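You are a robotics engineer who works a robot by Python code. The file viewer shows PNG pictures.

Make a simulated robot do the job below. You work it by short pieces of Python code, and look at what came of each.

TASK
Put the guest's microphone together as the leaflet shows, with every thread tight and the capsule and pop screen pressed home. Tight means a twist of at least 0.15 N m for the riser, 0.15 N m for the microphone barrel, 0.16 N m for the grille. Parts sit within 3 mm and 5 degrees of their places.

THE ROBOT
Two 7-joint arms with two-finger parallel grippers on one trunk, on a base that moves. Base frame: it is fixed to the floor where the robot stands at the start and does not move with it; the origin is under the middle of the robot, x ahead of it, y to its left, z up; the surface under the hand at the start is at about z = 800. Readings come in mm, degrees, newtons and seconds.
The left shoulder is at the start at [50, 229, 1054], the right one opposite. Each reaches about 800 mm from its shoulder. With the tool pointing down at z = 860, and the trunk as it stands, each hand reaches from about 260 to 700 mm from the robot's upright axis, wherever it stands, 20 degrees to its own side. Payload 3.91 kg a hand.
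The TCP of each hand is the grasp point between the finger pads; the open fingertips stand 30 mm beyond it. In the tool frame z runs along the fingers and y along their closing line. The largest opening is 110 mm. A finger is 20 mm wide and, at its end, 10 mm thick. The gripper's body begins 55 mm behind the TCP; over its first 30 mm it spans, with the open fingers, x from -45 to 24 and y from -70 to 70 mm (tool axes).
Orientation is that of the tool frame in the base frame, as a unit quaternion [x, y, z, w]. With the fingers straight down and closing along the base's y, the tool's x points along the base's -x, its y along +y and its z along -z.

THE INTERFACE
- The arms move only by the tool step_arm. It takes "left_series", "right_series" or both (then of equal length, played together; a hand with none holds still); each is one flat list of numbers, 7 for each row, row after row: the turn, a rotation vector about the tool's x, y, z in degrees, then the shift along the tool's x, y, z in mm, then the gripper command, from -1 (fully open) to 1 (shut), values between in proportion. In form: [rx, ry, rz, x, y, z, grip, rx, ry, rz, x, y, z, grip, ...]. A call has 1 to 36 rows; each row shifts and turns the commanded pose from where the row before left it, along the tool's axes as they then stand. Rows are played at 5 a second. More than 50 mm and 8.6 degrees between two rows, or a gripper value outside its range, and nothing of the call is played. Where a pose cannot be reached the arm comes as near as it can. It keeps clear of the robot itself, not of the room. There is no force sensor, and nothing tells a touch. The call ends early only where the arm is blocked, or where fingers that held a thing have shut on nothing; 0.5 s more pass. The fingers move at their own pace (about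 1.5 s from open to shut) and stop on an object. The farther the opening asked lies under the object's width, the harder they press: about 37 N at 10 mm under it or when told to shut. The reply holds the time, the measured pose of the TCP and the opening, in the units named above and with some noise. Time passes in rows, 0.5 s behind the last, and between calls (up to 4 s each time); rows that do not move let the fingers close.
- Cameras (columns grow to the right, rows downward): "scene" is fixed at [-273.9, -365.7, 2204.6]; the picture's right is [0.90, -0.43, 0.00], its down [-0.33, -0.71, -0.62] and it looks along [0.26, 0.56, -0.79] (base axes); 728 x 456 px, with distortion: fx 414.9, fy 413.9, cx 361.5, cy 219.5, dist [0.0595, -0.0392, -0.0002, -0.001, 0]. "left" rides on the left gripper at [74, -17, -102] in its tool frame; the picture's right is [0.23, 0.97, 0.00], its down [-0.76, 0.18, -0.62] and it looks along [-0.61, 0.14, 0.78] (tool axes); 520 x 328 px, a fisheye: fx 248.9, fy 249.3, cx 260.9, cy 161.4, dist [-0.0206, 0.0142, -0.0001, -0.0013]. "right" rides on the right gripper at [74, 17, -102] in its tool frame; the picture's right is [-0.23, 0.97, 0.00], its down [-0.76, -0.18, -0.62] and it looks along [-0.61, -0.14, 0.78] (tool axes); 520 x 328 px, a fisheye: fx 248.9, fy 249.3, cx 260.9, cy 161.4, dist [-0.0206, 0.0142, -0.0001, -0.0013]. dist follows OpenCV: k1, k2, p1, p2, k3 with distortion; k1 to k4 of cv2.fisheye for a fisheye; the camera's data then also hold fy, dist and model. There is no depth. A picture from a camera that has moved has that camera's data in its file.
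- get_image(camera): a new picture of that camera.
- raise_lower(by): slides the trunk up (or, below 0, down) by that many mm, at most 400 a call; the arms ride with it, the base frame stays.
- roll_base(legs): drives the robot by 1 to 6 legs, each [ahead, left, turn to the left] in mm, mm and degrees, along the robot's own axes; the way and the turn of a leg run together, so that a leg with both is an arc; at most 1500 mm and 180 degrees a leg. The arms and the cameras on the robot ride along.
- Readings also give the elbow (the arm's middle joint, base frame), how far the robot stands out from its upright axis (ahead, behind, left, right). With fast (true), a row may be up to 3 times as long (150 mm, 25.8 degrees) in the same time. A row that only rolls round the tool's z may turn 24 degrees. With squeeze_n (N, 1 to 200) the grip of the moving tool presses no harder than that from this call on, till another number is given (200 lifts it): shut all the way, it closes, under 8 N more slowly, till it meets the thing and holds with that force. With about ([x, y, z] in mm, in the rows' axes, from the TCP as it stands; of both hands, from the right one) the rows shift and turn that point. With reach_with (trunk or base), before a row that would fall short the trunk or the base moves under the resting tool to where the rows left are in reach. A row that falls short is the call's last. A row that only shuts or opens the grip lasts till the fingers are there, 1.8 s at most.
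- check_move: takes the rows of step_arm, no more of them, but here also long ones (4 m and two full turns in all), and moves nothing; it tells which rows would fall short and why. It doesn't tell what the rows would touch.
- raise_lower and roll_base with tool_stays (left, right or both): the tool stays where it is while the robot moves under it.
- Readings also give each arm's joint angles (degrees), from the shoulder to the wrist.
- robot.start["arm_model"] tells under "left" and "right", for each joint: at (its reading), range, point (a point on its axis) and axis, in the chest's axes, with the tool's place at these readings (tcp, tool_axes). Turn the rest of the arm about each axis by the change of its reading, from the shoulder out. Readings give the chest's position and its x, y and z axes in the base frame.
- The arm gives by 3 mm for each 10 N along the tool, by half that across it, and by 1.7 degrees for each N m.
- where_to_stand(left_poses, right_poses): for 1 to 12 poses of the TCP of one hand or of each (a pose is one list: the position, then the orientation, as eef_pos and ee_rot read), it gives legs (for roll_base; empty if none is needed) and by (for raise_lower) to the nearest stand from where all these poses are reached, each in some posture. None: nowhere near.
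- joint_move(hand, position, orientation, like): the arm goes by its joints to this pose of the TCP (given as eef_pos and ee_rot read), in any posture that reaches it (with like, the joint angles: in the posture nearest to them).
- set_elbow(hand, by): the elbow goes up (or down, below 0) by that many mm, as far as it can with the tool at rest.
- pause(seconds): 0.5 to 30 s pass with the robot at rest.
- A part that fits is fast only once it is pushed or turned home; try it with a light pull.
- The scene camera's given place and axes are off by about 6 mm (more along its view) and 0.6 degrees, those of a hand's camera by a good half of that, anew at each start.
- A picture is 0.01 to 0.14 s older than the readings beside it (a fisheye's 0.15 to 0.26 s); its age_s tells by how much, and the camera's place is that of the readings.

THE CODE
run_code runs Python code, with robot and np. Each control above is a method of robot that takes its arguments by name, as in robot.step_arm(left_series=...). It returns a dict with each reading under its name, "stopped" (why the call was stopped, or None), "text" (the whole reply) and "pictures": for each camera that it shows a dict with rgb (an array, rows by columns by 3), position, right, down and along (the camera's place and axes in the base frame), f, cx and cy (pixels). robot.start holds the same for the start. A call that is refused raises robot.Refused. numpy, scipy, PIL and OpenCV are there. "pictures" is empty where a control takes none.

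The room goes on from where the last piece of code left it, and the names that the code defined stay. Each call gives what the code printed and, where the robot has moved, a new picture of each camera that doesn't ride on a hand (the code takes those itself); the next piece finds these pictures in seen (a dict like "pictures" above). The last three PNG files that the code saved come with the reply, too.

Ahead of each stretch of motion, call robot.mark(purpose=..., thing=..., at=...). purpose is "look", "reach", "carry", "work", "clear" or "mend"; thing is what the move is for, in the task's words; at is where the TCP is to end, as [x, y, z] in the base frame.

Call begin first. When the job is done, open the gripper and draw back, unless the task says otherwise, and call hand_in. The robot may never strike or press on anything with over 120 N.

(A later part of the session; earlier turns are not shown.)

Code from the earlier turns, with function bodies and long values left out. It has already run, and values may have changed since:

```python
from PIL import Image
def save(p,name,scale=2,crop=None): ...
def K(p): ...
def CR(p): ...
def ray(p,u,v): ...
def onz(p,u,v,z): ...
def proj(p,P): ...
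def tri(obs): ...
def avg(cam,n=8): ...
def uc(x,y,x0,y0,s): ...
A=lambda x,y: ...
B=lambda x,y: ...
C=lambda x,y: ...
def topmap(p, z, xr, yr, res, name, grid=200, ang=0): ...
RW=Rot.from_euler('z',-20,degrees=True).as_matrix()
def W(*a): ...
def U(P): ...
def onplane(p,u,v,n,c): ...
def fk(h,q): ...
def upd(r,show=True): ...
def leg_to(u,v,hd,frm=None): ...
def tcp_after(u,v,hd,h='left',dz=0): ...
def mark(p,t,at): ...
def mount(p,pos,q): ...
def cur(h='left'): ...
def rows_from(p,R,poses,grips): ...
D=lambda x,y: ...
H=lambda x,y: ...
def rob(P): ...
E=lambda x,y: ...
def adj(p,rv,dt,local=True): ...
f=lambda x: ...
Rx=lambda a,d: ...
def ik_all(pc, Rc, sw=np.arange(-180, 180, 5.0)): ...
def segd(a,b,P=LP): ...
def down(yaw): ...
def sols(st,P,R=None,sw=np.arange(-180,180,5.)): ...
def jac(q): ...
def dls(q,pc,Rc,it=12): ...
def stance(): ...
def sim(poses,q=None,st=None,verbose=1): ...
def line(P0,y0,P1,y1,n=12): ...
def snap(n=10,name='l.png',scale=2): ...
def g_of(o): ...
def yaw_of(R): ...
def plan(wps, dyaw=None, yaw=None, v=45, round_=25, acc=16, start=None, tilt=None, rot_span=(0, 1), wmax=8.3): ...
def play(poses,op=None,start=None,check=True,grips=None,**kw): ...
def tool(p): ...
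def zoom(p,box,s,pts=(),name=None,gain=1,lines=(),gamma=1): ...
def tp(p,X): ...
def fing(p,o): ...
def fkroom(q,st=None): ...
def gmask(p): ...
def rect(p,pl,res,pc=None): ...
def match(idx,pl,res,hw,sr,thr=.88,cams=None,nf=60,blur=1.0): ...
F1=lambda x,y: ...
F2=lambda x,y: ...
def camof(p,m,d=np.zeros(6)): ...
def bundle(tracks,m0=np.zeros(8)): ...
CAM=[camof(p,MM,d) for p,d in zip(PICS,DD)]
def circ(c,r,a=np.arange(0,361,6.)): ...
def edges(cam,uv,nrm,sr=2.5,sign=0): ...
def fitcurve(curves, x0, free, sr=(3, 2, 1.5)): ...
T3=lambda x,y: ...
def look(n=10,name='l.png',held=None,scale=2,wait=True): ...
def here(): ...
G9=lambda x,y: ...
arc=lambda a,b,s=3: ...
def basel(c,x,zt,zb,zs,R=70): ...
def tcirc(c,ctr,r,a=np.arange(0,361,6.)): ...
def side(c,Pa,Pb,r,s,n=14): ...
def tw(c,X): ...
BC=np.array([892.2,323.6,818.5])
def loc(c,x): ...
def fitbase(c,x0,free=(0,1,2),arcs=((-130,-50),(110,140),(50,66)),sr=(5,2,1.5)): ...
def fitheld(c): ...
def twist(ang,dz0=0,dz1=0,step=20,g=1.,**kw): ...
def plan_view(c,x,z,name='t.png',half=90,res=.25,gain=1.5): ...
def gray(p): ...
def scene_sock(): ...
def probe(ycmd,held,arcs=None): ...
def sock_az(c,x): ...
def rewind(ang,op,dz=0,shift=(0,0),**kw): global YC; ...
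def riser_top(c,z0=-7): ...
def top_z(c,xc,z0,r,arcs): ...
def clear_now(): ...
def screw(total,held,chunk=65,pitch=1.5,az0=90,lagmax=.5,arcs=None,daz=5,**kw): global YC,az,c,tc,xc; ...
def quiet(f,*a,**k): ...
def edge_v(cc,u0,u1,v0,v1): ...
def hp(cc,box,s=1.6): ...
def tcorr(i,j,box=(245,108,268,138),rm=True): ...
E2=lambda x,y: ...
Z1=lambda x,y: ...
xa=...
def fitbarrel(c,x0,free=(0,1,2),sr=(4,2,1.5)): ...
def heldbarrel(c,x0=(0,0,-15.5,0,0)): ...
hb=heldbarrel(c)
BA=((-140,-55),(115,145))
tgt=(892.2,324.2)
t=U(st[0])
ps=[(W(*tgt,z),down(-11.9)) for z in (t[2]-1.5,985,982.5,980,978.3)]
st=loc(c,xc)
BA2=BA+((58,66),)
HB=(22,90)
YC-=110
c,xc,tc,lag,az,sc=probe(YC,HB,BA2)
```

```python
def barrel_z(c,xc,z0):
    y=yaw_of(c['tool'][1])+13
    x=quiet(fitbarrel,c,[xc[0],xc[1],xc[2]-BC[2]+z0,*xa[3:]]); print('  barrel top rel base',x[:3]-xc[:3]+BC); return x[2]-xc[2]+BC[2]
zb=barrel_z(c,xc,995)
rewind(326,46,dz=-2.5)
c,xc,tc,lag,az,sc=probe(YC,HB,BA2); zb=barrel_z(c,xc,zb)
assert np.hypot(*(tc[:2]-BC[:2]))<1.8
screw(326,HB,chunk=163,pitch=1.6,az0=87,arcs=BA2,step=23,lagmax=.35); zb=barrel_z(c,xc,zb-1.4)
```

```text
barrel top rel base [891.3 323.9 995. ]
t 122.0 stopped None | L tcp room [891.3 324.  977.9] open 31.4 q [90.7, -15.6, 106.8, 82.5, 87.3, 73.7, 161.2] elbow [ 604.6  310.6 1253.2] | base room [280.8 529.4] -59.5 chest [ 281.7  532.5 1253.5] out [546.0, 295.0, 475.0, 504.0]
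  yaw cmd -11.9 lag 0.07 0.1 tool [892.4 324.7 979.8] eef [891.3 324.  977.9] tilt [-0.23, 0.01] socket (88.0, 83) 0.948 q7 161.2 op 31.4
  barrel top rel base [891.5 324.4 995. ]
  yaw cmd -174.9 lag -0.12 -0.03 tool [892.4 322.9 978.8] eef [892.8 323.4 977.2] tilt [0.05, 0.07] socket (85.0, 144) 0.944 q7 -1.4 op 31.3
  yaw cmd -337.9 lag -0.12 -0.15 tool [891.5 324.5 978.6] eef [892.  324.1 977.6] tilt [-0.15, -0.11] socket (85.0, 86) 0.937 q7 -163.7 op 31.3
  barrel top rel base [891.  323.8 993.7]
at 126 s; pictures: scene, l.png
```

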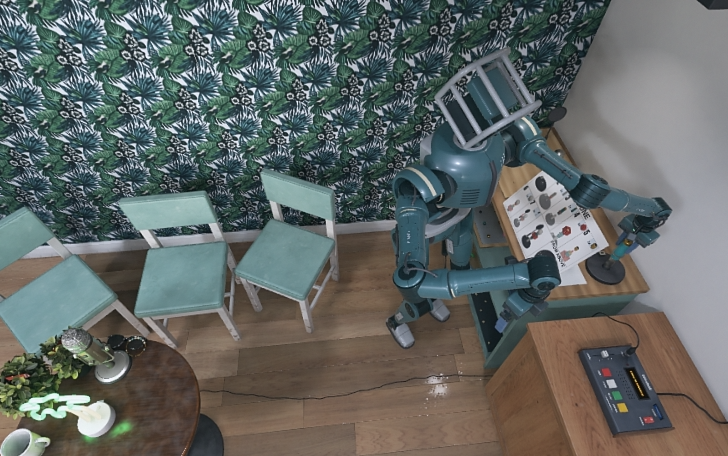

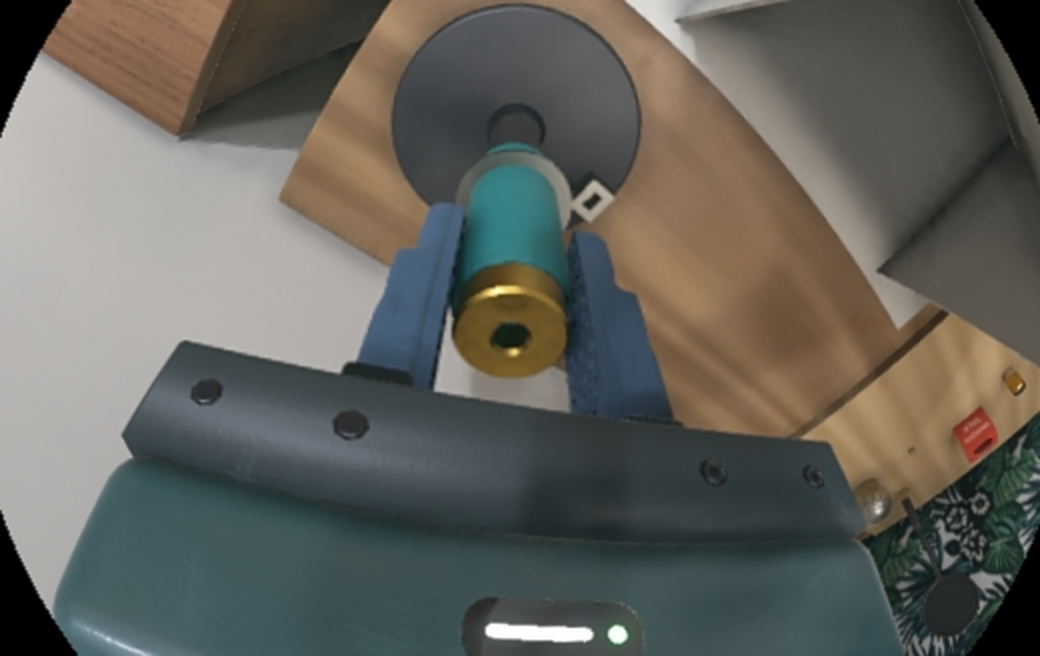

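```python
def screw(total,held,chunk=65,pitch=1.5,az0=90,lagmax=.5,arcs=None,daz=5,**kw):
    global YC,c,xc,tc,az,lag
    n=int(np.ceil(total/chunk)); a=total/n
    for i in range(n):
        r=quiet(twist,a,dz0=pitch*a/720,dz1=pitch*a/720,**kw)
        YC-=a; c,xc,tc,lag,az,sc=probe(YC,held,arcs)
        if r['stopped']: print(r['text']); return True
        if lag>lagmax or (az is not None and abs(az-az0)>daz) or (az is None and sc<.8): print('  -> halt'); return True
    return False
for ch in (163,109):
    rewind(326,46)
    h=screw(326,HB,chunk=ch,pitch=1.6,az0=86,arcs=BA2,step=23,lagmax=.3); zb=barrel_z(c,xc,zb-1.4)
    if h: break
```

```text
t 131.1 stopped None | L tcp room [892.4 324.6 977.4] open 31.4 q [90.5, -15.4, 107.0, 82.1, 87.3, 73.5, 161.6] elbow [ 601.2  311.8 1250.8] | base room [280.7 529.5] -59.5 chest [ 282.   533.  1254.8] out [546.0, 295.0, 475.0, 504.0]
  yaw cmd -174.9 lag 0.11 0.08 tool [892.1 322.8 977.4] eef [893.4 323.6 975.5] tilt [0.08, -0.04] socket (84.5, 140) 0.945 q7 -1.1 op 31.4
  yaw cmd -337.9 lag -0.12 -0.04 tool [892.  324.8 977.1] eef [891.8 323.4 975.3] tilt [-0.18, -0.07] socket (85.0, 82) 0.937 q7 -163.8 op 31.4
  barrel top rel base [891.4 324.  992.3]
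t 140.2 stopped None | L tcp room [891.1 325.1 974.7] open 31.4 q [90.7, -15.5, 107.5, 82.6, 87.3, 73.0, 161.3] elbow [ 604.2  311.2 1250.9] | base room [280.8 529.4] -59.5 chest [ 282.5  532.4 1255.1] out [545.0, 295.0, 475.0, 504.0]
  yaw cmd -120.6 lag -0.02 -0.03 tool [893.2 324.2 975.5] eef [892.8 325.2 974.1] tilt [-0.03, 0.01] socket (84.5, 114) 0.937 q7 52.7 op 31.4
  yaw cmd -229.2 lag -0.26 -0.15 tool [892.7 322.6 974.7] eef [892.3 322.5 974.4] tilt [0.02, 0.13] socket (82.5, 121) 0.944 q7 -55.5 op 31.4
  yaw cmd -337.9 lag -0.13 -0.15 tool [891.1 324.3 975.1] eef [889.1 322.1 974.4] tilt [-0.13, 0.07] socket (83.0, 84) 0.937 q7 -163.7 op 31.4
  barrel top rel base [891.2 323.7 991.5]
at 145 s; pictures: scene, l.png
```

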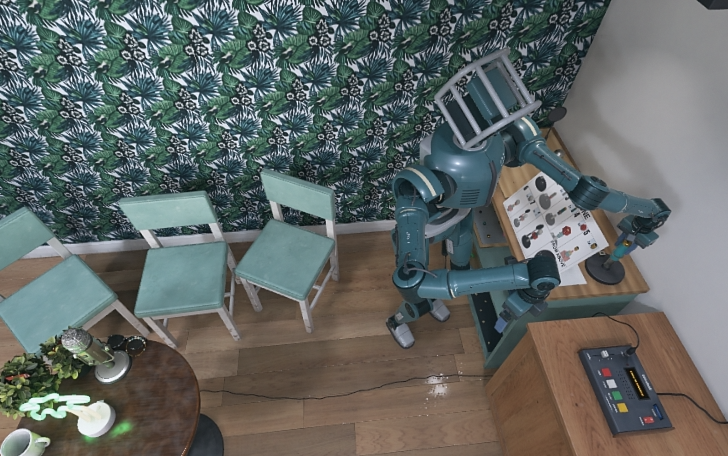

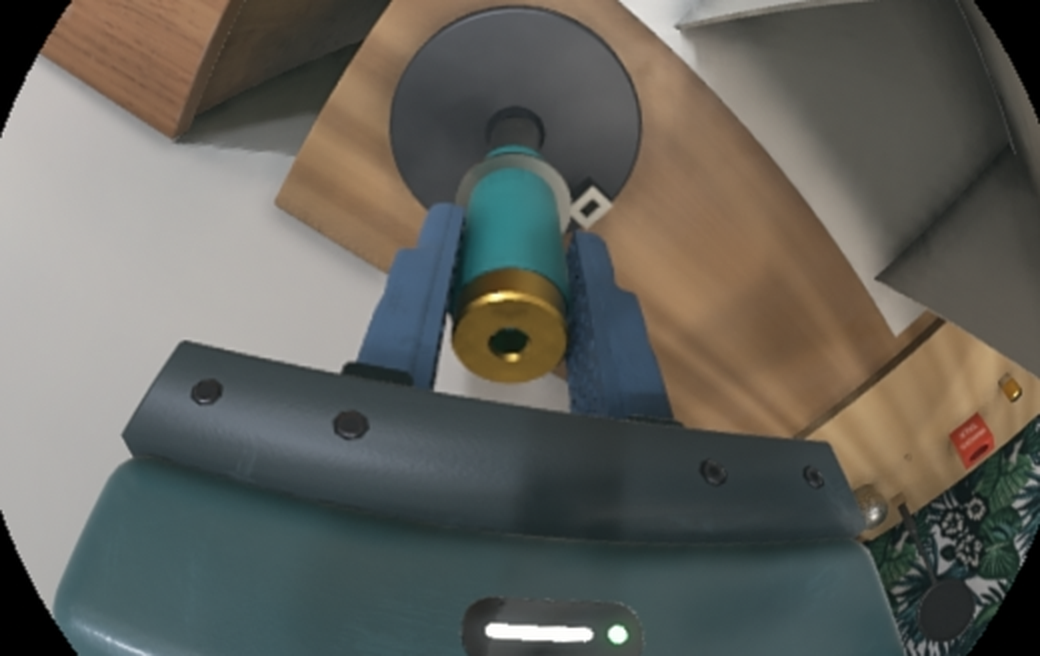

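```python
rewind(326,46,dz=-1)
h=screw(100,HB,chunk=100,pitch=1.,az0=83,arcs=BA2,step=23,lagmax=.3)
if not h: h=screw(226,HB,chunk=57,pitch=0.5,az0=83,arcs=BA2,step=21,lagmax=.3)
zb=barrel_z(c,xc,zb-1.)
```

```text
t 150.4 stopped None | L tcp room [890.3 323.6 976.9] open 31.2 q [91.1, -15.5, 107.8, 82.5, 86.8, 73.1, 161.2] elbow [ 603.7  313.6 1253.9] | base room [280.7 529.5] -59.5 chest [ 281.3  532.1 1254.7] out [546.0, 295.0, 474.0, 503.0]
  yaw cmd -111.9 lag -0.04 0.06 tool [892.7 322.9 976.8] eef [890.6 323.6 976.4] tilt [-0.16, 0.16] socket (85.5, 111) 0.94 q7 61.4 op 31.2
  yaw cmd -168.4 lag 0.26 0.25 tool [894.2 323.3 976.9] eef [892.6 323.7 975.5] tilt [-0.12, 0.02] socket (85.5, 129) 0.944 q7 5.4 op 31.2
  yaw cmd -224.9 lag 0.22 0.32 tool [894.3 321.  977. ] eef [887.9 324.2 976.4] tilt [-0.16, 0.23] socket (79.5, 143) 0.867 q7 -51.2 op 31.2
  yaw cmd -281.4 lag 0.05 -0.04 tool [890.9 323.7 964.5] eef [887.1 328.5 976.2] tilt [0.32, 0.67] socket (None, 31) 0.613 q7 -108.0 op 29.6
  -> halt
  barrel top rel base [892.5 324.  988.6]
at 156 s; pictures: scene, l.png
```

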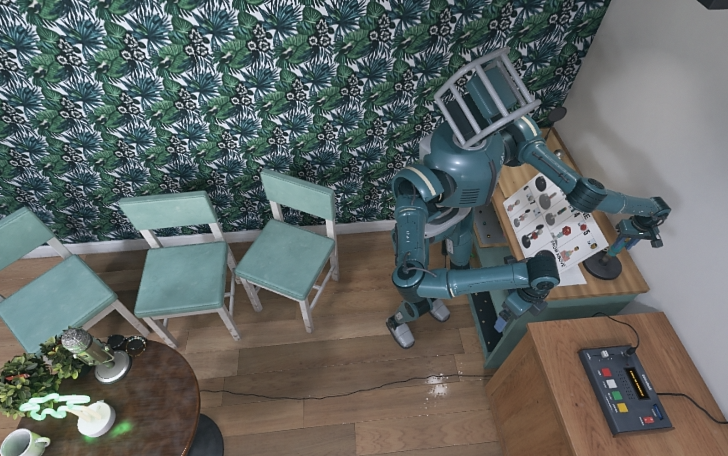

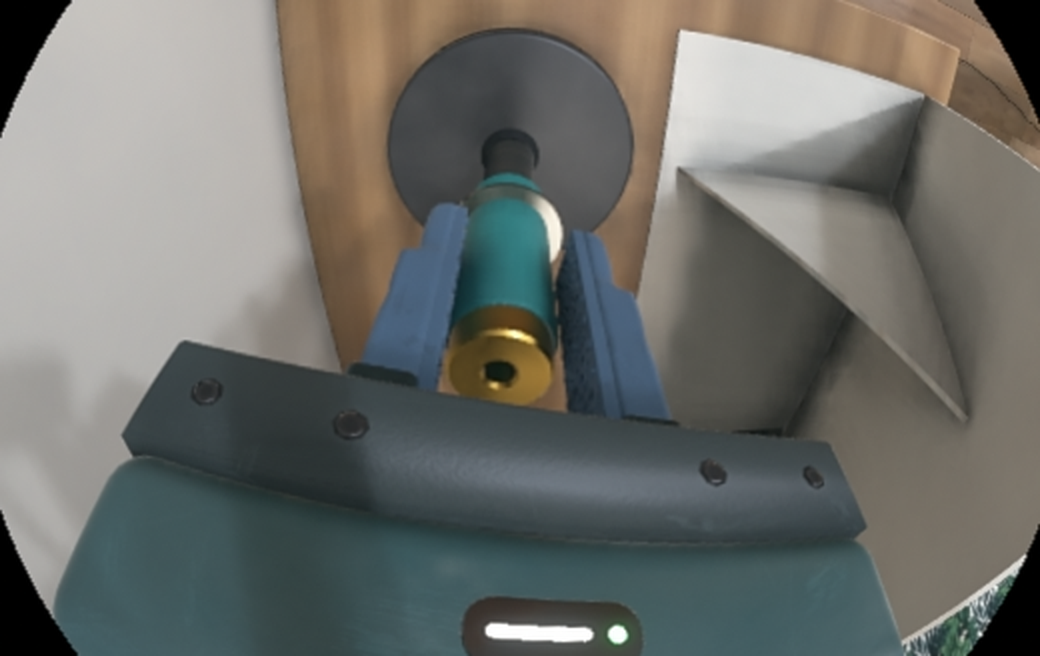

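```python
c=look(held=HB)
P=U(onz(c,*H(510,152),818.5)); print(P)
xc=fitbase(c,[P[0],P[1],818.5,69.1,802],arcs=BA2)
xk=fitbarrel(c,[xc[0],xc[1],990,*xa[3:]],(0,1))
print('in tool',c['tool'][1].inv().apply(W(xk[:3])-c['tool'][0]))
zoom(c,(180,5,330,210),6,name='l2.png',gain=1.6,lines=[proj(c,circ([xc[0],xc[1],xc[2]+z-BC[2]],r)) for z,r in((818.5,69.1),(818.5,15),(917,21.1),(990,13.5))])
for i in range(len(CAM)-6,len(CAM)-2):
    cc=CAM[i]; x=quiet(fitbase,cc,[*BC,69.1,802],arcs=BA2,sr=(8,4,2,1.5)); print(i,x[:3],U(cc['tool'][0]),cc['tool'][1].inv().apply(W(x[:3])-cc['tool'][0]))
save(avg('scene',6),'s.png',8,(560,190,680,300))
```

```text
pic 71 tool [889.3 328.5 976.8] yaw 78.64 tilt [0.22, 0.71] eef [887.  328.5 976.2] fk [886.9 330.  974.1] op 29.5
[890.6 341.9 818.5]
fit [890.85, 343.01, 819.05, 69.1, 802.0] n 43 med 0.12
fit [891.92, 341.57, 990.0, 13.49, 841.62, 21.14, 4.59] n 67 med 0.21
in tool [-13.3   0.2 -13.1]
66 [890.9 322.4 818.4] [889.7 323.  975. ] [ -1.1  -0.7 156.6]
67 [891.6 324.7 817.8] [892.1 324.  976.2] [  1.   -0.5 158.4]
68 [891.7 324.5 818.1] [893.7 324.1 976.6] [ -1.8  -1.  158.5]
69 [887.8 326.8 818. ] [890.  324.1 976.5] [ -3.3  -1.1 158.5]
at 157 s; pictures: scene, l.png, l2.png, s.png
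```

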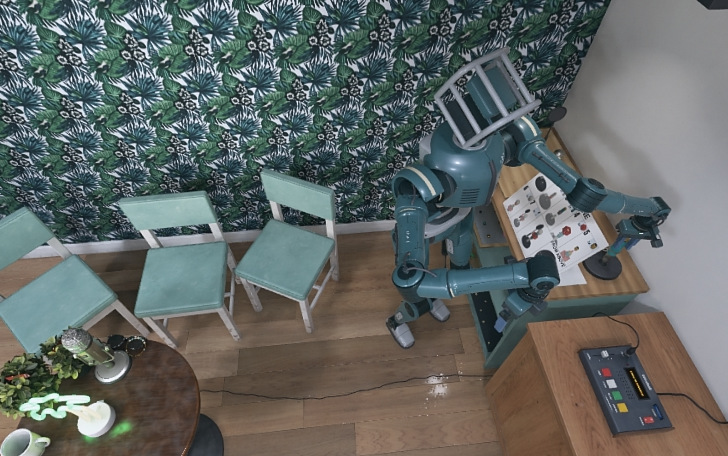

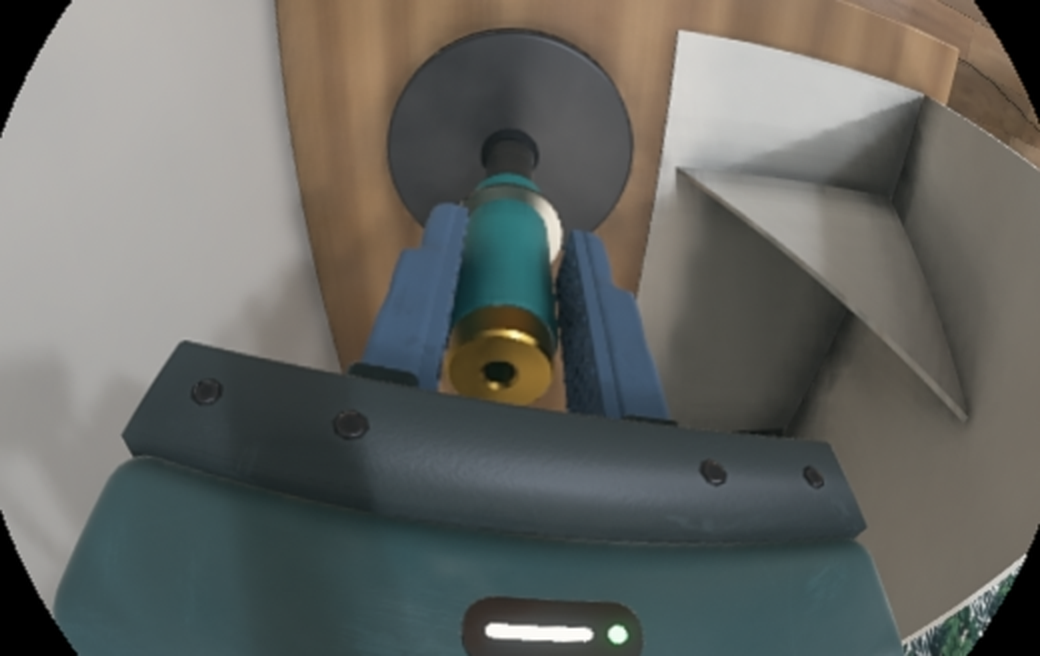

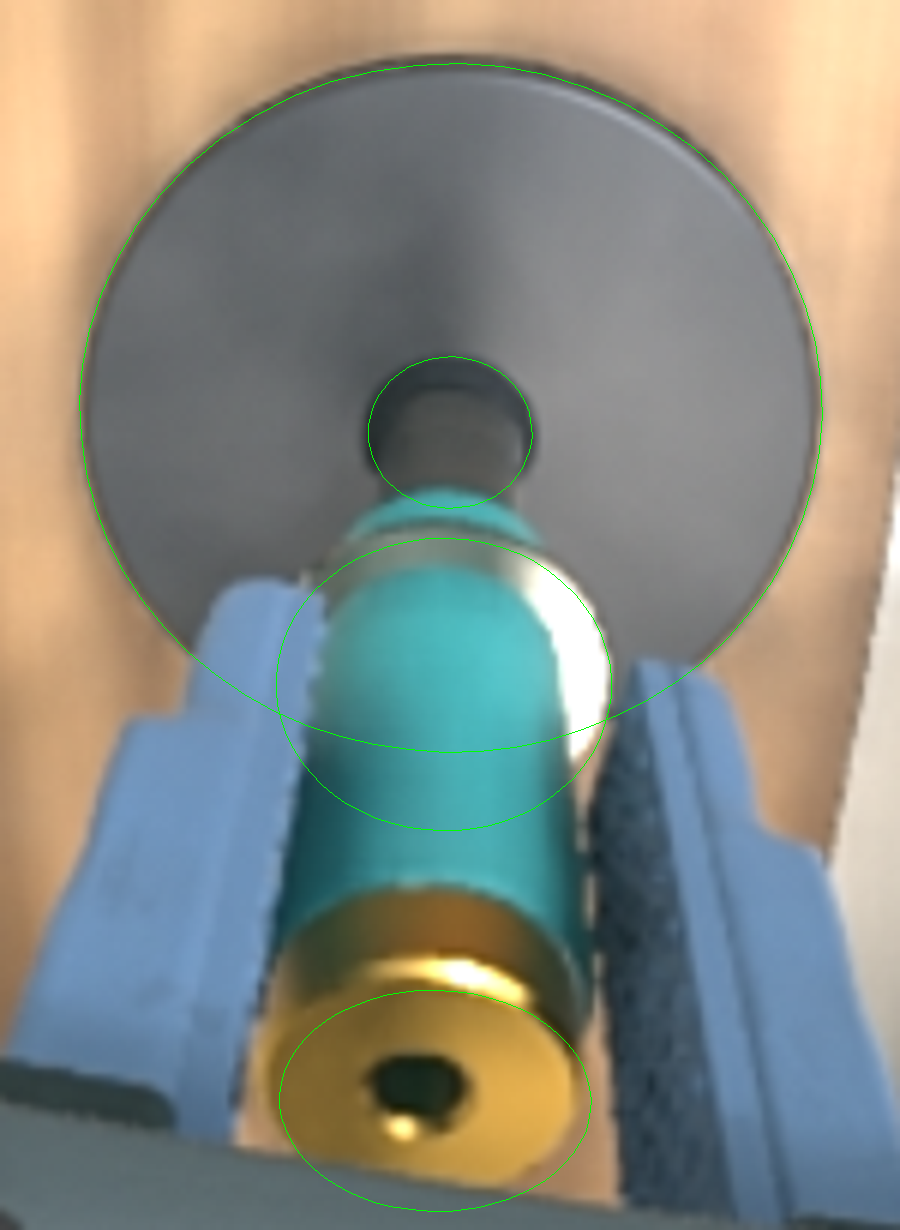

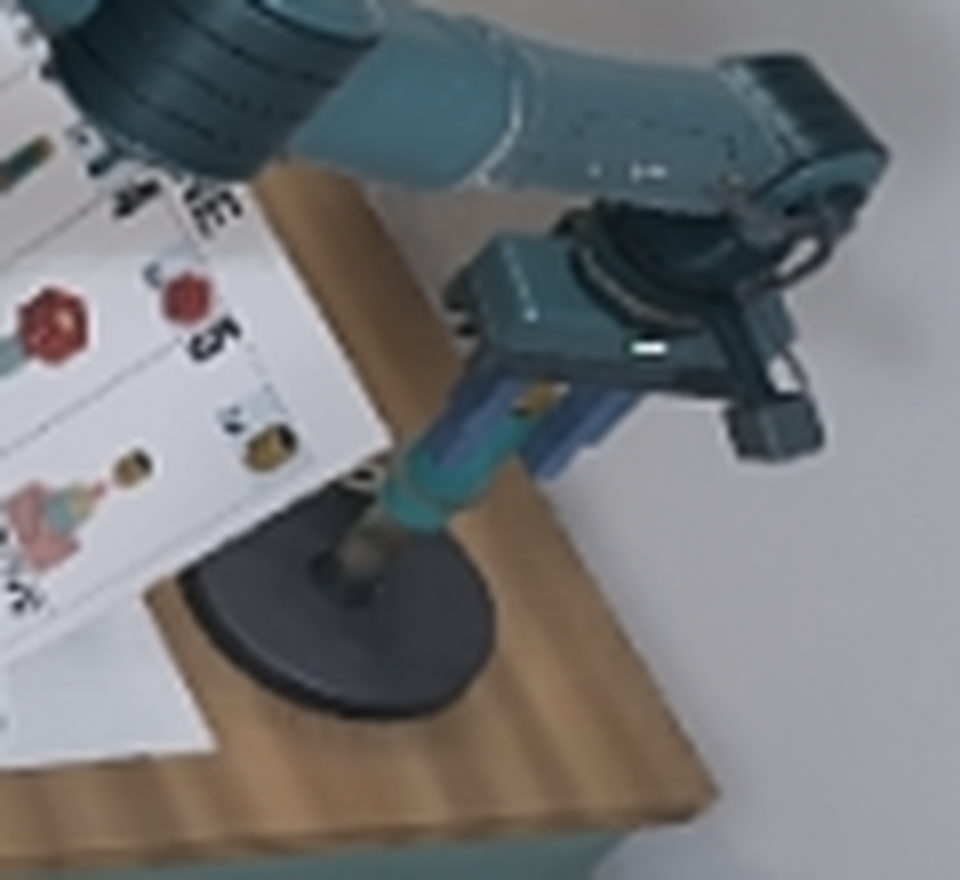

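```python
mark('mend','microphone barrel',W(891,342.5,970))
st=(W(891.5,323.7,975.5),down(YC))
ps=plan([(891,342.5,972)],start=st,dyaw=85,v=6,acc=3,rot_span=(.2,1)); YC+=85
play([st]+ps,op=52,start=st)
c=look(held=HB)
xc=fitbase(c,[891,342.5,818.5,69.1,802],arcs=((-125,-60),(110,140),(60,72)),sr=(8,4,2,1.5)); print(sock_az(c,xc))
xk=fitbarrel(c,[xc[0],xc[1],990,*xa[3:]])
print('in tool',c['tool'][1].inv().apply(W(xk[:3])-c['tool'][0]),c['tool'][1].inv().apply(W(xc[:3])-c['tool'][0]))
zoom(c,(180,0,330,210),6,name='l2.png',gain=1.6,lines=[proj(c,circ([xc[0],xc[1],xc[2]+z-BC[2]],r)) for z,r in((818.5,69.1),(818.5,15),(917,21.1),(990,13.5))])
```

```text
t 160.3 stopped None | L tcp room [890.2 344.7 970.4] open 51.6 q [92.7, -14.0, 111.4, 85.6, 85.9, 69.9, -26.8] elbow [ 611.4  316.3 1263.2] | base room [280.8 529.5] -59.5 chest [ 283.2  532.5 1257.7] out [533.0, 295.0, 519.0, 504.0]
  rows 14 miss [-0.8  2.2 -1.6] [-0.5  0.2  0.4]
pic 72 tool [891.1 344.5 972.3] yaw 164.03 tilt [-0.42, 0.25] eef [890.  344.5 970.5] fk [890.7 344.7 971.4] op 51.6
fit [890.33, 344.09, 819.01, 69.1, 802.0] n 36 med 0.07
(62.5, 144)
fit [892.58, 343.47, 991.49, 13.49, 841.62, 21.14, 4.59] n 78 med 0.29
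in tool [  1.6   0.8 -19.2] [ -0.3  -0.6 153.3]
at 161 s; pictures: scene, l.png, l2.png
```

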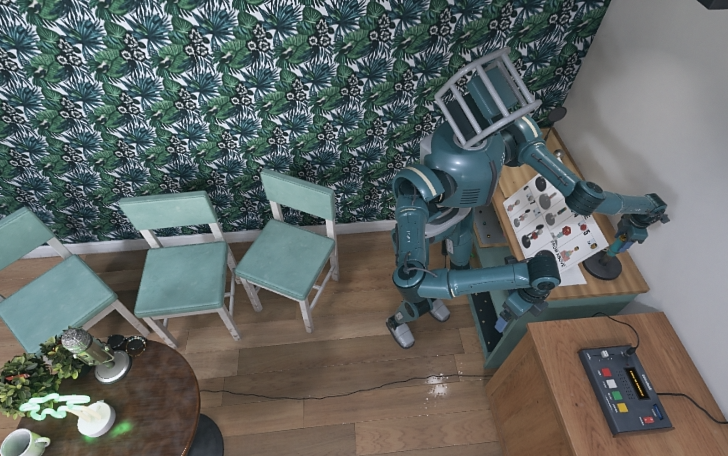

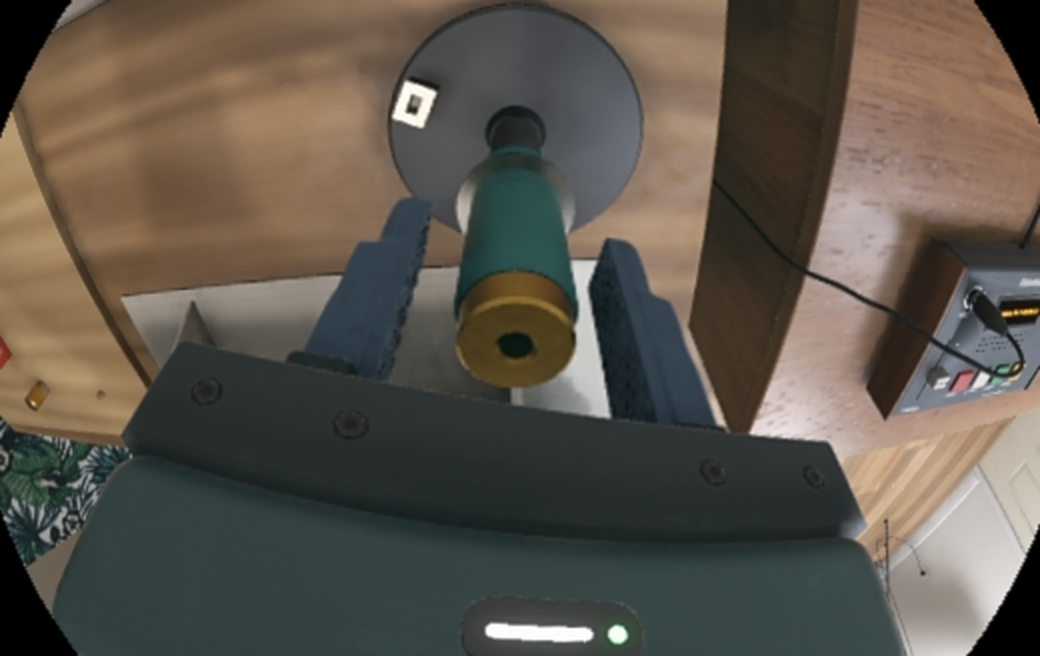

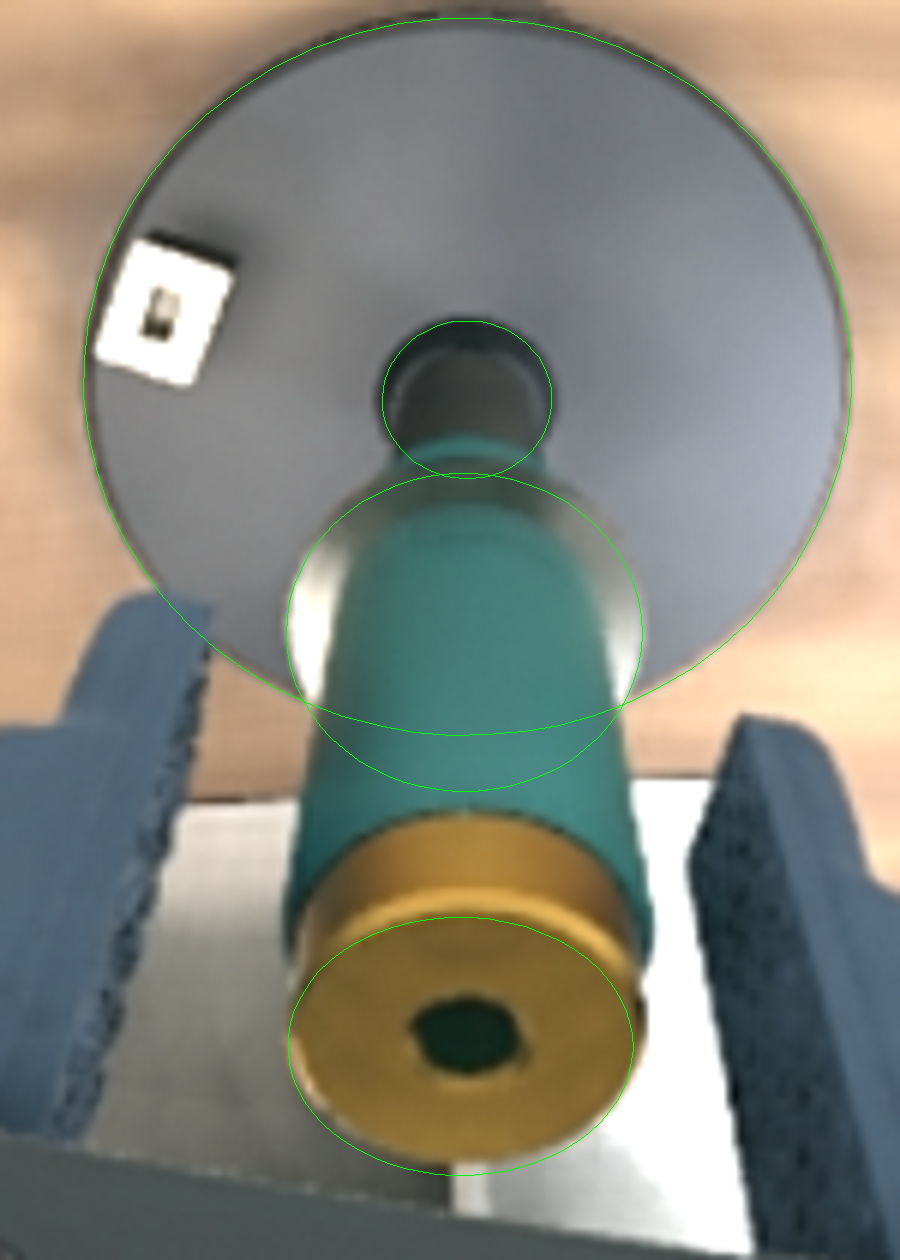

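```python
BC=np.array([890.8,343.7,818.5])
mark('work','microphone barrel',W(891.5,343.6,969))
st=c['tool']; YC=yaw_of(st[1])
p1=(W(891.7,343.6,972),down(YC))
play([p1,p1],start=st,grips=[g_of(44),1.],squeeze_n=200)
BA3=((-125,-60),(110,140),(60,72))
c,xc,tc,lag,az,sc=probe(YC,HB,BA3)
upd(robot.step_arm(left_series=[0,0,0,0,0,3,1, 0,0,5,0,0,0,1, 0,0,6,0,0,0,1, 0,0,5,0,0,0,1, 0,0,3,0,0,0,1, 0,0,1,0,0,0,1])); YC-=20
c,xc,tc,lag,az,sc=probe(YC,HB,BA3)
```

```text
t 161.5 stopped None | L tcp room [890.9 343.  971.1] open 31.4 q [92.5, -14.1, 111.1, 84.9, 85.5, 69.9, -26.1] elbow [ 612.3  312.1 1264.6] | base room [280.7 529.5] -59.5 chest [ 282.8  532.5 1257.8] out [535.0, 295.0, 518.0, 504.0]
  rows 2 miss [-0.8 -0.6 -0.9] [-0.   0.1 -0.1]
  yaw cmd 164.0 lag -0.07 -0.14 tool [893.  342.8 971.8] eef [890.9 343.  971.1] tilt [0.11, 0.27] socket (62.5, 152) 0.648 q7 -26.1 op 31.4
t 163.0 stopped None | L tcp room [890.5 342.4 970.1] open 31.5 q [93.4, -13.9, 112.4, 85.0, 84.5, 68.8, -44.8] elbow [ 613.2  315.4 1264.9] | base room [280.7 529.5] -59.5 chest [ 283.   532.9 1255.9] out [558.0, 295.0, 499.0, 504.0]
  yaw cmd 144.0 lag 1.18 1.1 tool [891.6 342.1 971.5] eef [890.5 342.4 970.1] tilt [-0.09, -0.13] socket (62.0, 146) 0.628 q7 -44.8 op 31.5
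at 163 s; pictures: scene, l.png
```

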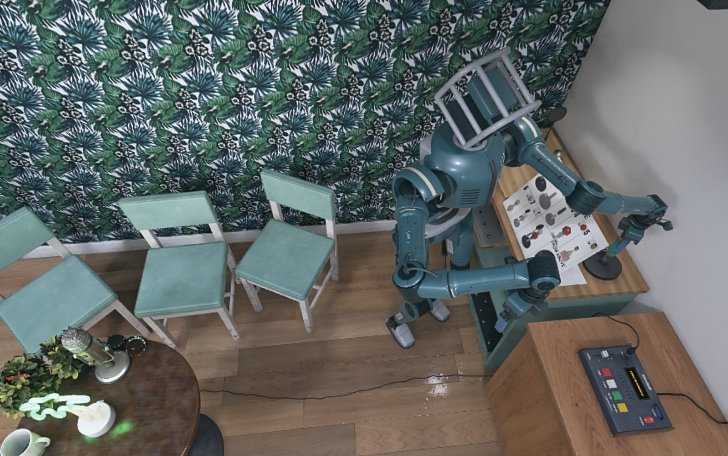

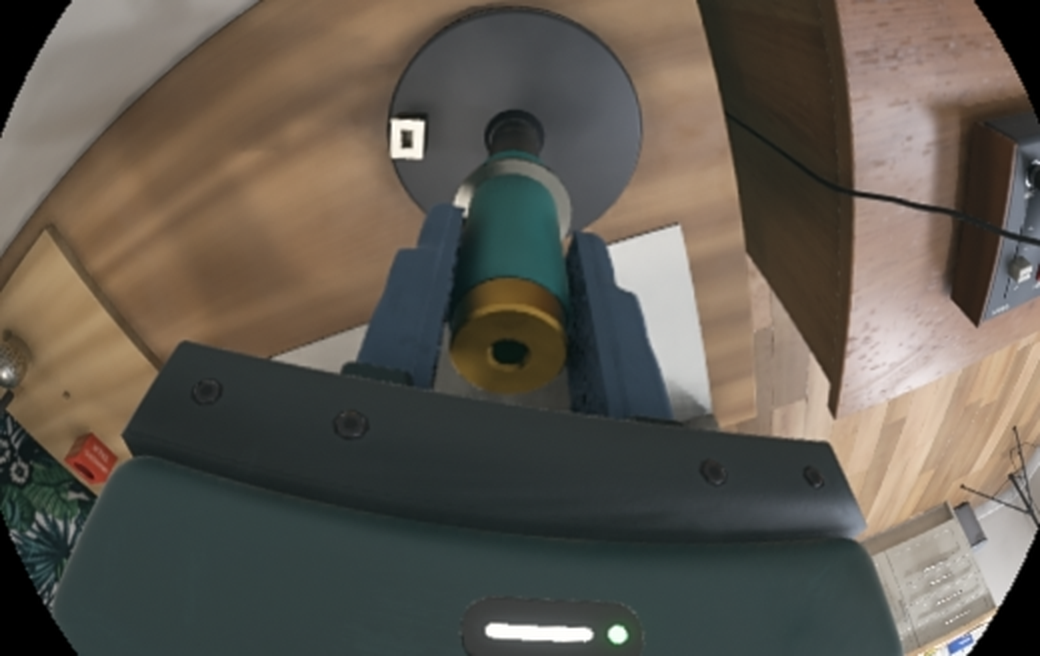

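```python
BC[:2]=(BC[:2]+xc[:2])/2; print(BC)
cs=[]
for a_,b_,d_ in [((1224,526),(1119,342),E(733,416)),((1165,613),(1087,415),E(697,535)),((1132,505),(1043,320),E(646,424))]:
    X,e=tri([(CAM[6],*T3(*a_)),(CAM[5],*T3(*b_)),(CAM[1],*d_)]); cs.append(U(X)); print(U(X),e)
def sq_edge(x,k,z=None,lo=-.8,hi=.8,n=12):
    a=np.radians(x[3]+90*k); nn=np.array([np.cos(a),np.sin(a),0]); tt=np.array([-nn[1],nn[0],0])
    return (np.array([x[0],x[1],x[2] if z is None else z])+nn*x[4]+np.linspace(lo,hi,n)[:,None]*tt*x[4])@RW.T
ctr=(cs[1]+cs[2])/2; d=cs[1]-cs[0]; x0=[*ctr,np.degrees(np.arctan2(d[1],d[0])),np.linalg.norm(d)/2,17]; print(x0)
xf=fitcurve([(CAM[i],lambda x,k=k:sq_edge(x,k)) for i in (6,1) for k in (0,1)]+[(CAM[i],lambda x:circ(x[:3],x[5])) for i in (6,1)],x0,range(6))
Image.fromarray(np.hstack([zoom(CAM[i],bx,9,gain=1.4,lines=[proj(CAM[i],sq_edge(xf,k,z,-1,1)) for k in range(4) for z in(None,813)]+[proj(CAM[i],circ(xf[:3],xf[5]))]) for i,bx in((6,(340,138,420,218)),(1,(430,95,510,175)))])).save('l.png')
```

```text
[890.7 343.5 818.5]
[740.3 985.8 859.3] [0.2, 0.7, 0.9]
[788.9 985.7 861.1] [1.4, 3.0, 4.4]
[741.7 941.4 855.1] [0.9, 0.4, 0.8]
[np.float64(765.3095011977304), np.float64(963.5085769991314), np.float64(858.0909443116318), np.float64(-0.11989965437817127), np.float64(24.29473633439871), 17]
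fit [775.61, 975.26, 845.91, -0.94, 26.67, 17.02] n 170 med 0.2
at 163 s; pictures: l.png
```

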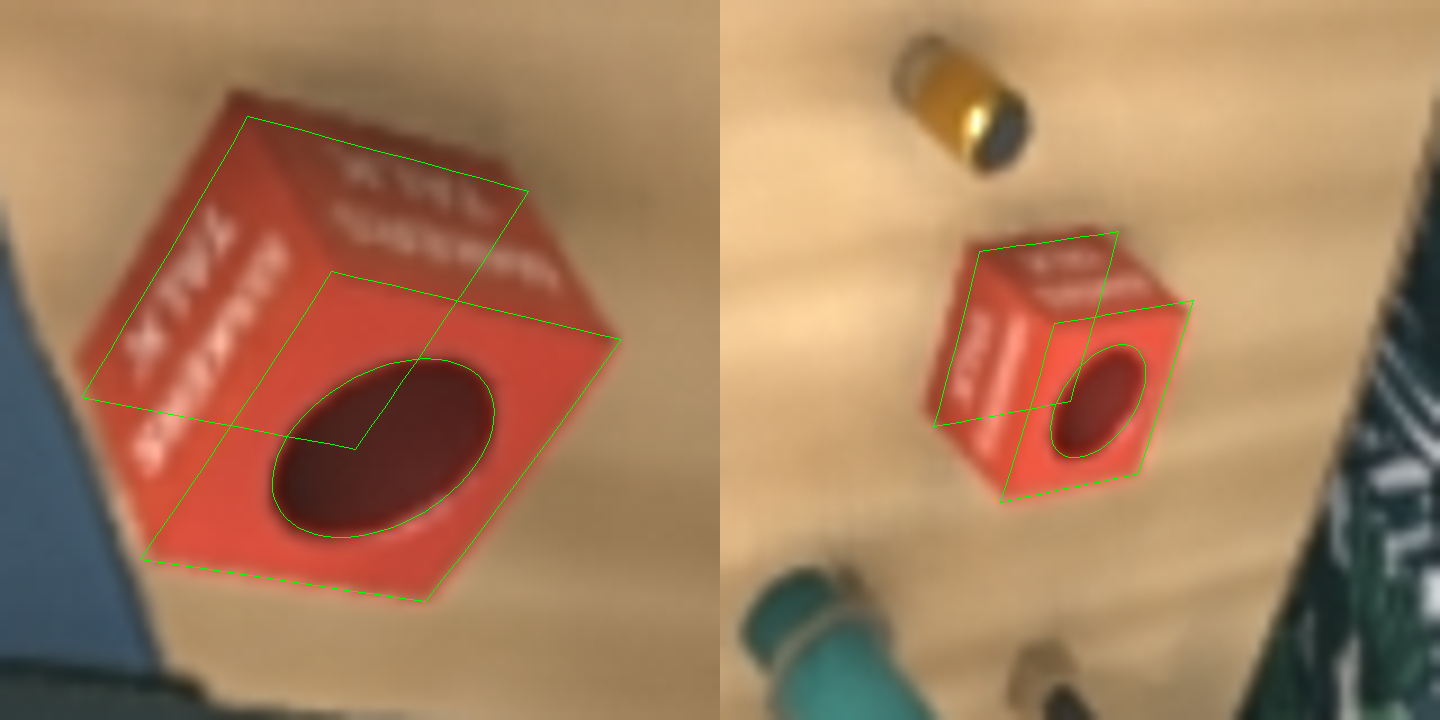

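```python
st=(W(891.7,343.3,969),down(YC))
ps=plan([(891,343.5,1075),(865,700,1050),(768,960,1010),(766,963,930)],start=st,dyaw=125,round_=35,rot_span=(0.05,.92)); print(len(ps)); q=sim(ps,verbose=2)
sim(line((766,963,930),-91,(766,963,857),-91,4),q)
print(robot.check_move(left_series=rows_from(*st,ps+line((766,963,930),-91,(766,963,857),-91,4),[g_of(75)]*(len(ps)+4)))['text'])
```

```text
21
[891.6 343.4 984.6] [ 94.9 -14.3 111.6  85.9  83.4  70.1 -45.9] [ 609.6  313.9 1274.6] 74
[ 891.3  344.  1015.2] [ 97.9 -15.2 109.8  87.3  81.2  72.8 -44.9] [ 604.8  313.7 1290.9] 74
[ 890.6  351.1 1051.6] [101.3 -15.9 107.3  89.3  78.7  76.2 -38.3] [ 599.9  314.9 1309.2] 81
[ 888.6  376.1 1068.6] [103.1 -15.7 105.6  93.6  77.9  77.5 -35. ] [ 600.2  317.1 1319.5] 85
[ 885.7  416.  1069.7] [103.8 -14.1 104.7  99.4  78.4  76.9 -34.8] [ 607.9  320.6 1323.5] 83
[ 882.5  459.5 1066.9] [104.  -11.3 103.9 104.7  79.2  76.1 -35.2] [ 621.8  326.4 1325.4] 79
[ 879.4  503.2 1063.8] [104.   -7.5 102.9 108.8  80.1  75.3 -35.7] [ 640.8  335.4 1326.5] 75
[ 876.2  546.9 1060.7] [103.9  -2.6 101.8 111.8  80.8  74.7 -36. ] [ 663.8  348.2 1326.7] 71
[ 873.   590.6 1057.7] [103.8   3.1 100.6 113.6  81.5  74.3 -36.1] [ 689.6  365.6 1325.9] 67
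[ 869.7  634.3 1054.6] [103.6   9.6  99.3 114.1  82.1  74.1 -35.8] [ 716.4  388.2 1323.9] 62
[ 865.1  677.7 1051.1] [103.4  16.4  98.  113.8  82.7  74.1 -34.9] [ 742.1  415.2 1320.7] 57
[ 855.9  719.9 1046.5] [103.2  23.3  97.  113.3  83.5  74.1 -33.9] [ 764.3  445.  1316.6] 52
[ 842.1  761.  1040.6] [103.   30.3  96.2 112.7  84.4  74.  -32.9] [ 783.   477.6 1311.5] 58
[ 827.   801.8 1034.3] [102.7  37.6  95.5 111.2  85.2  74.  -31.4] [ 798.2  513.7 1305.4] 78
[ 811.8  842.5 1028.1] [102.5  45.2  94.9 108.6  85.9  74.2 -28.8] [ 808.8  552.8 1298.3] 107
[ 796.7  883.2 1021.7] [102.2  52.9  94.3 104.7  86.3  74.5 -25.2] [ 814.2  593.6 1290.5] 142
[ 782.2  921.9 1013.5] [101.9  60.5  94.3  99.9  86.7  74.6 -20.4] [ 814.   633.5 1282.2] 150
[771.6 949.9 995. ] [101.5  66.6  96.7  95.3  86.9  72.4 -14.2] [ 810.1  665.5 1274.5] 144
[767.5 959.9 965.8] [101.7  70.3 101.3  92.3  86.7  67.5 -13. ] [ 806.1  684.3 1269.5] 140
[766.4 962.3 942.2] [102.2  72.6 105.2  90.3  86.1  63.2 -13. ] [ 803.   695.7 1266.4] 138
[766. 963. 930.] [102.5  73.9 107.2  89.3  85.7  60.9 -12.9] [ 801.1  701.8 1264.7] 136
sim end [766. 963. 930.] q [102.5  73.9 107.2  89.3  85.7  60.9 -12.9] elbow [ 801.1  701.8 1264.7] minclear 52 maxstep 7.7 err 0.0
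sim end [766. 963. 857.] q [105.2  82.9 119.8  81.4  79.   46.2 -10.8] elbow [ 784.2  743.6 1251.7] minclear 130 maxstep 3.8 err 0.0
every row is in reach
at 163 s; pictures: scene
```

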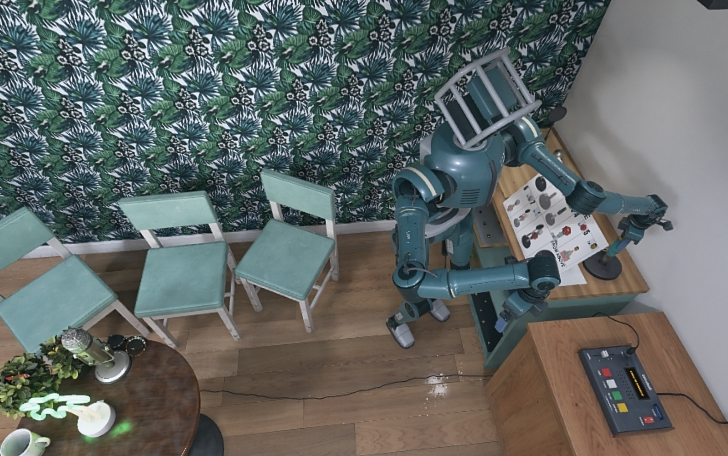

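```python
mark('reach','flag cube',W(766,963,857))
play([st]+ps,op=76,start=st); YC=-91+0*YC; YC=yaw_of(ps[-1][1]); print(YC)
c=look(); cf1=c
X,e=tri([(CAM[6],*T3(1147,563)),(cf1,*proj(cf1,W(766,963,857))[0])]); 
zoom(c,(180,20,340,170),7,name='l2.png',gain=1.3,lines=[proj(c,sq_edge([766,963,857,-1,25],k,None,-1,1)) for k in range(4)])
```

```text
t 168.4 stopped None | L tcp room [766.7 964.1 933.5] open 75.6 q [103.7, 73.7, 105.6, 89.0, 85.2, 61.4, -12.6] elbow [ 800.6  701.  1264.9] | base room [280.7 529.5] -59.5 chest [ 282.2  533.3 1254.6] out [527.0, 295.0, 697.0, 503.0]
  rows 22 miss [0.7 1.1 3.5] [ 0.   0.  -0.1]
-90.96824117774375
pic 75 tool [769.2 963.7 933.5] yaw -91.02 tilt [-0.06, -0.2] eef [766.8 963.8 934. ] fk [767.2 964.5 933.9] op 75.6
at 169 s; pictures: scene, l.png, l2.png
```

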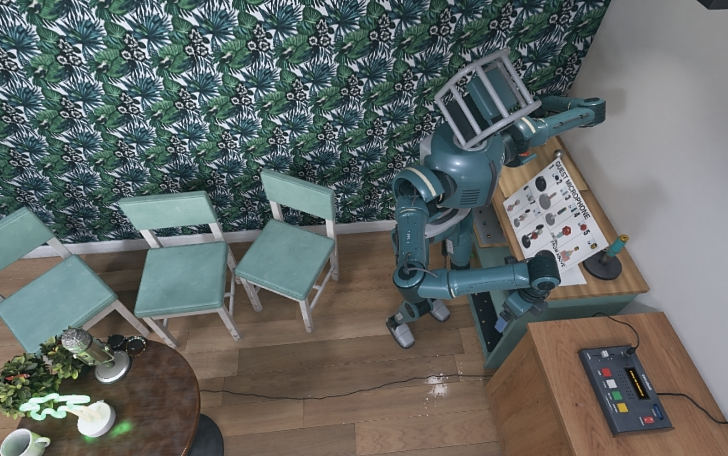

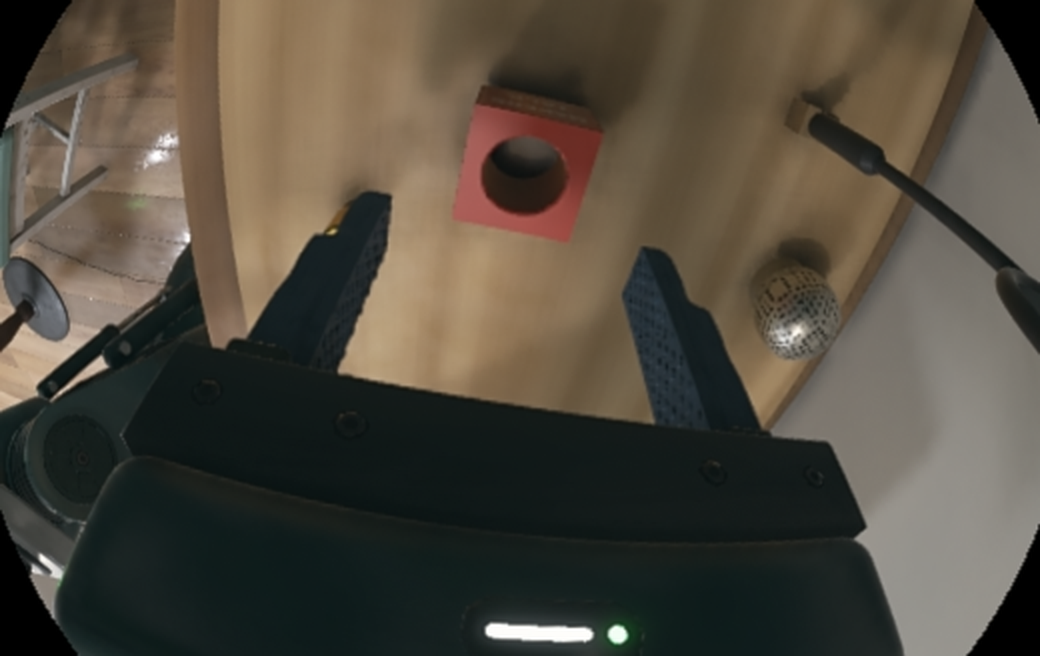

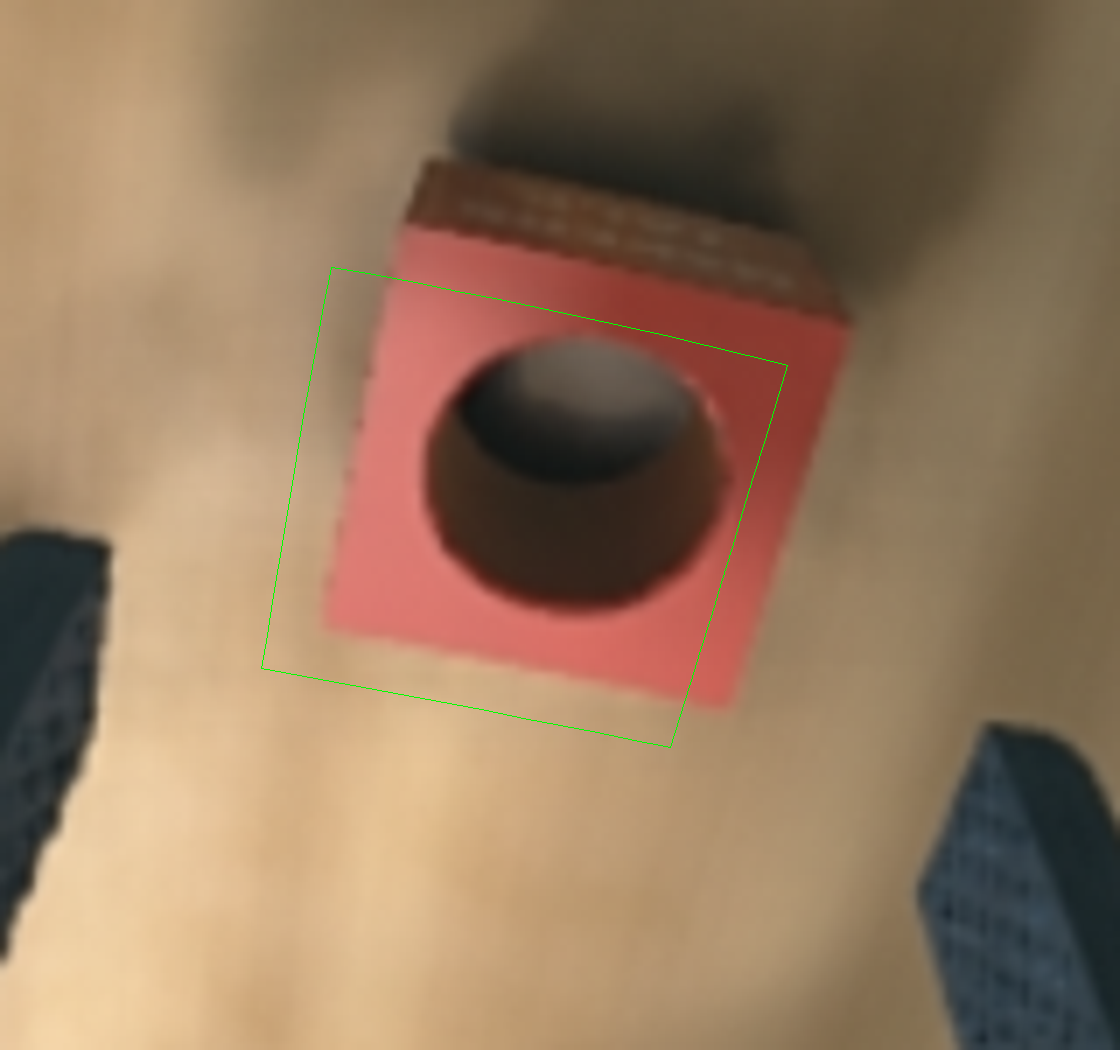

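```python
X,e=tri([(CAM[6],*T3(1147,563)),(cf1,*uc(576,474,180,20,7))]); print(U(X),e)
xf=fitcurve([(CAM[6],lambda x,k=k:sq_edge(x,k)) for k in (0,1)]+[(cf1,lambda x,k=k:sq_edge(x,k)) for k in range(4)]+[(cc,lambda x:circ(x[:3],x[5])) for cc in (CAM[6],cf1)],[*U(X),-1,26,17],range(6))
def fitflag(c,x0,free=(0,1,3)): return fitcurve([(c,lambda x,k=k:sq_edge(x,k)) for k in range(4)]+[(c,lambda x:circ(x[:3],x[5]))],x0,free,sr=(5,3,1.5))
xf1=fitflag(cf1,xf)
zbot=fitcurve([(cf1,lambda x:sq_edge(xf1,1,x[0])),(cf1,lambda x:circ([xf1[0],xf1[1],x[0]],xf1[5],arc(-130,-30,8)))],[812],[0])
st=(cf1['tool'][0],down(YC))
ps=plan([(xf1[0],xf1[1],900),(xf1[0],xf1[1],xf1[2]+16)],start=st,yaw=xf1[3]-90,v=22,acc=10,round_=8); sim(ps); play(ps,start=st); YC=yaw_of(ps[-1][1])
c=look(); cf2=c; xf2=fitflag(cf2,xf1,(0,1,2,3)); print(xf2[:3]-U(c['tool'][0]))
zoom(c,(170,60,350,200),7,name='l2.png',gain=1.3,lines=[proj(c,sq_edge(xf2,k,z,-1,1)) for k in range(4) for z in (None,812)])
```

```text
[771.4 968.5 852. ] [1.1, 1.1]
fit [772.14, 968.11, 854.0, -1.47, 25.19, 17.14] n 157 med 0.2
fit [772.17, 968.1, 854.0, -1.5, 25.19, 17.14] n 109 med 0.19
fit [813.63] n 25 med 0.2
sim end [772.2 968.1 870. ] q [105.8  81.6 116.5  80.9  79.   49.1  -9.8] elbow [ 786.1  738.4 1253.5] minclear 130 maxstep 3.6 err 0.0
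t 170.3 stopped None | L tcp room [773.  969.8 869.3] open 75.6 q [106.5, 82.2, 116.2, 80.3, 78.5, 48.8, -9.7] elbow [ 787.2  742.4 1252.8] | base room [280.8 529.5] -59.5 chest [ 282.2  533.3 1254.6] out [527.0, 295.0, 704.0, 503.0]
  rows 5 miss [ 0.9  1.7 -0.7] [-0.1 -0.1 -0.1]
pic 76 tool [773.2 970.2 869.1] yaw -91.55 tilt [-0.07, -0.09] eef [772.8 969.7 869.5] fk [771.7 970.2 868.4] op 75.6
fit [771.6, 969.28, 855.19, -1.24, 25.19, 17.14] n 108 med 0.3
[ -1.6  -1.  -13.9]
at 171 s; pictures: scene, l.png, l2.png
```

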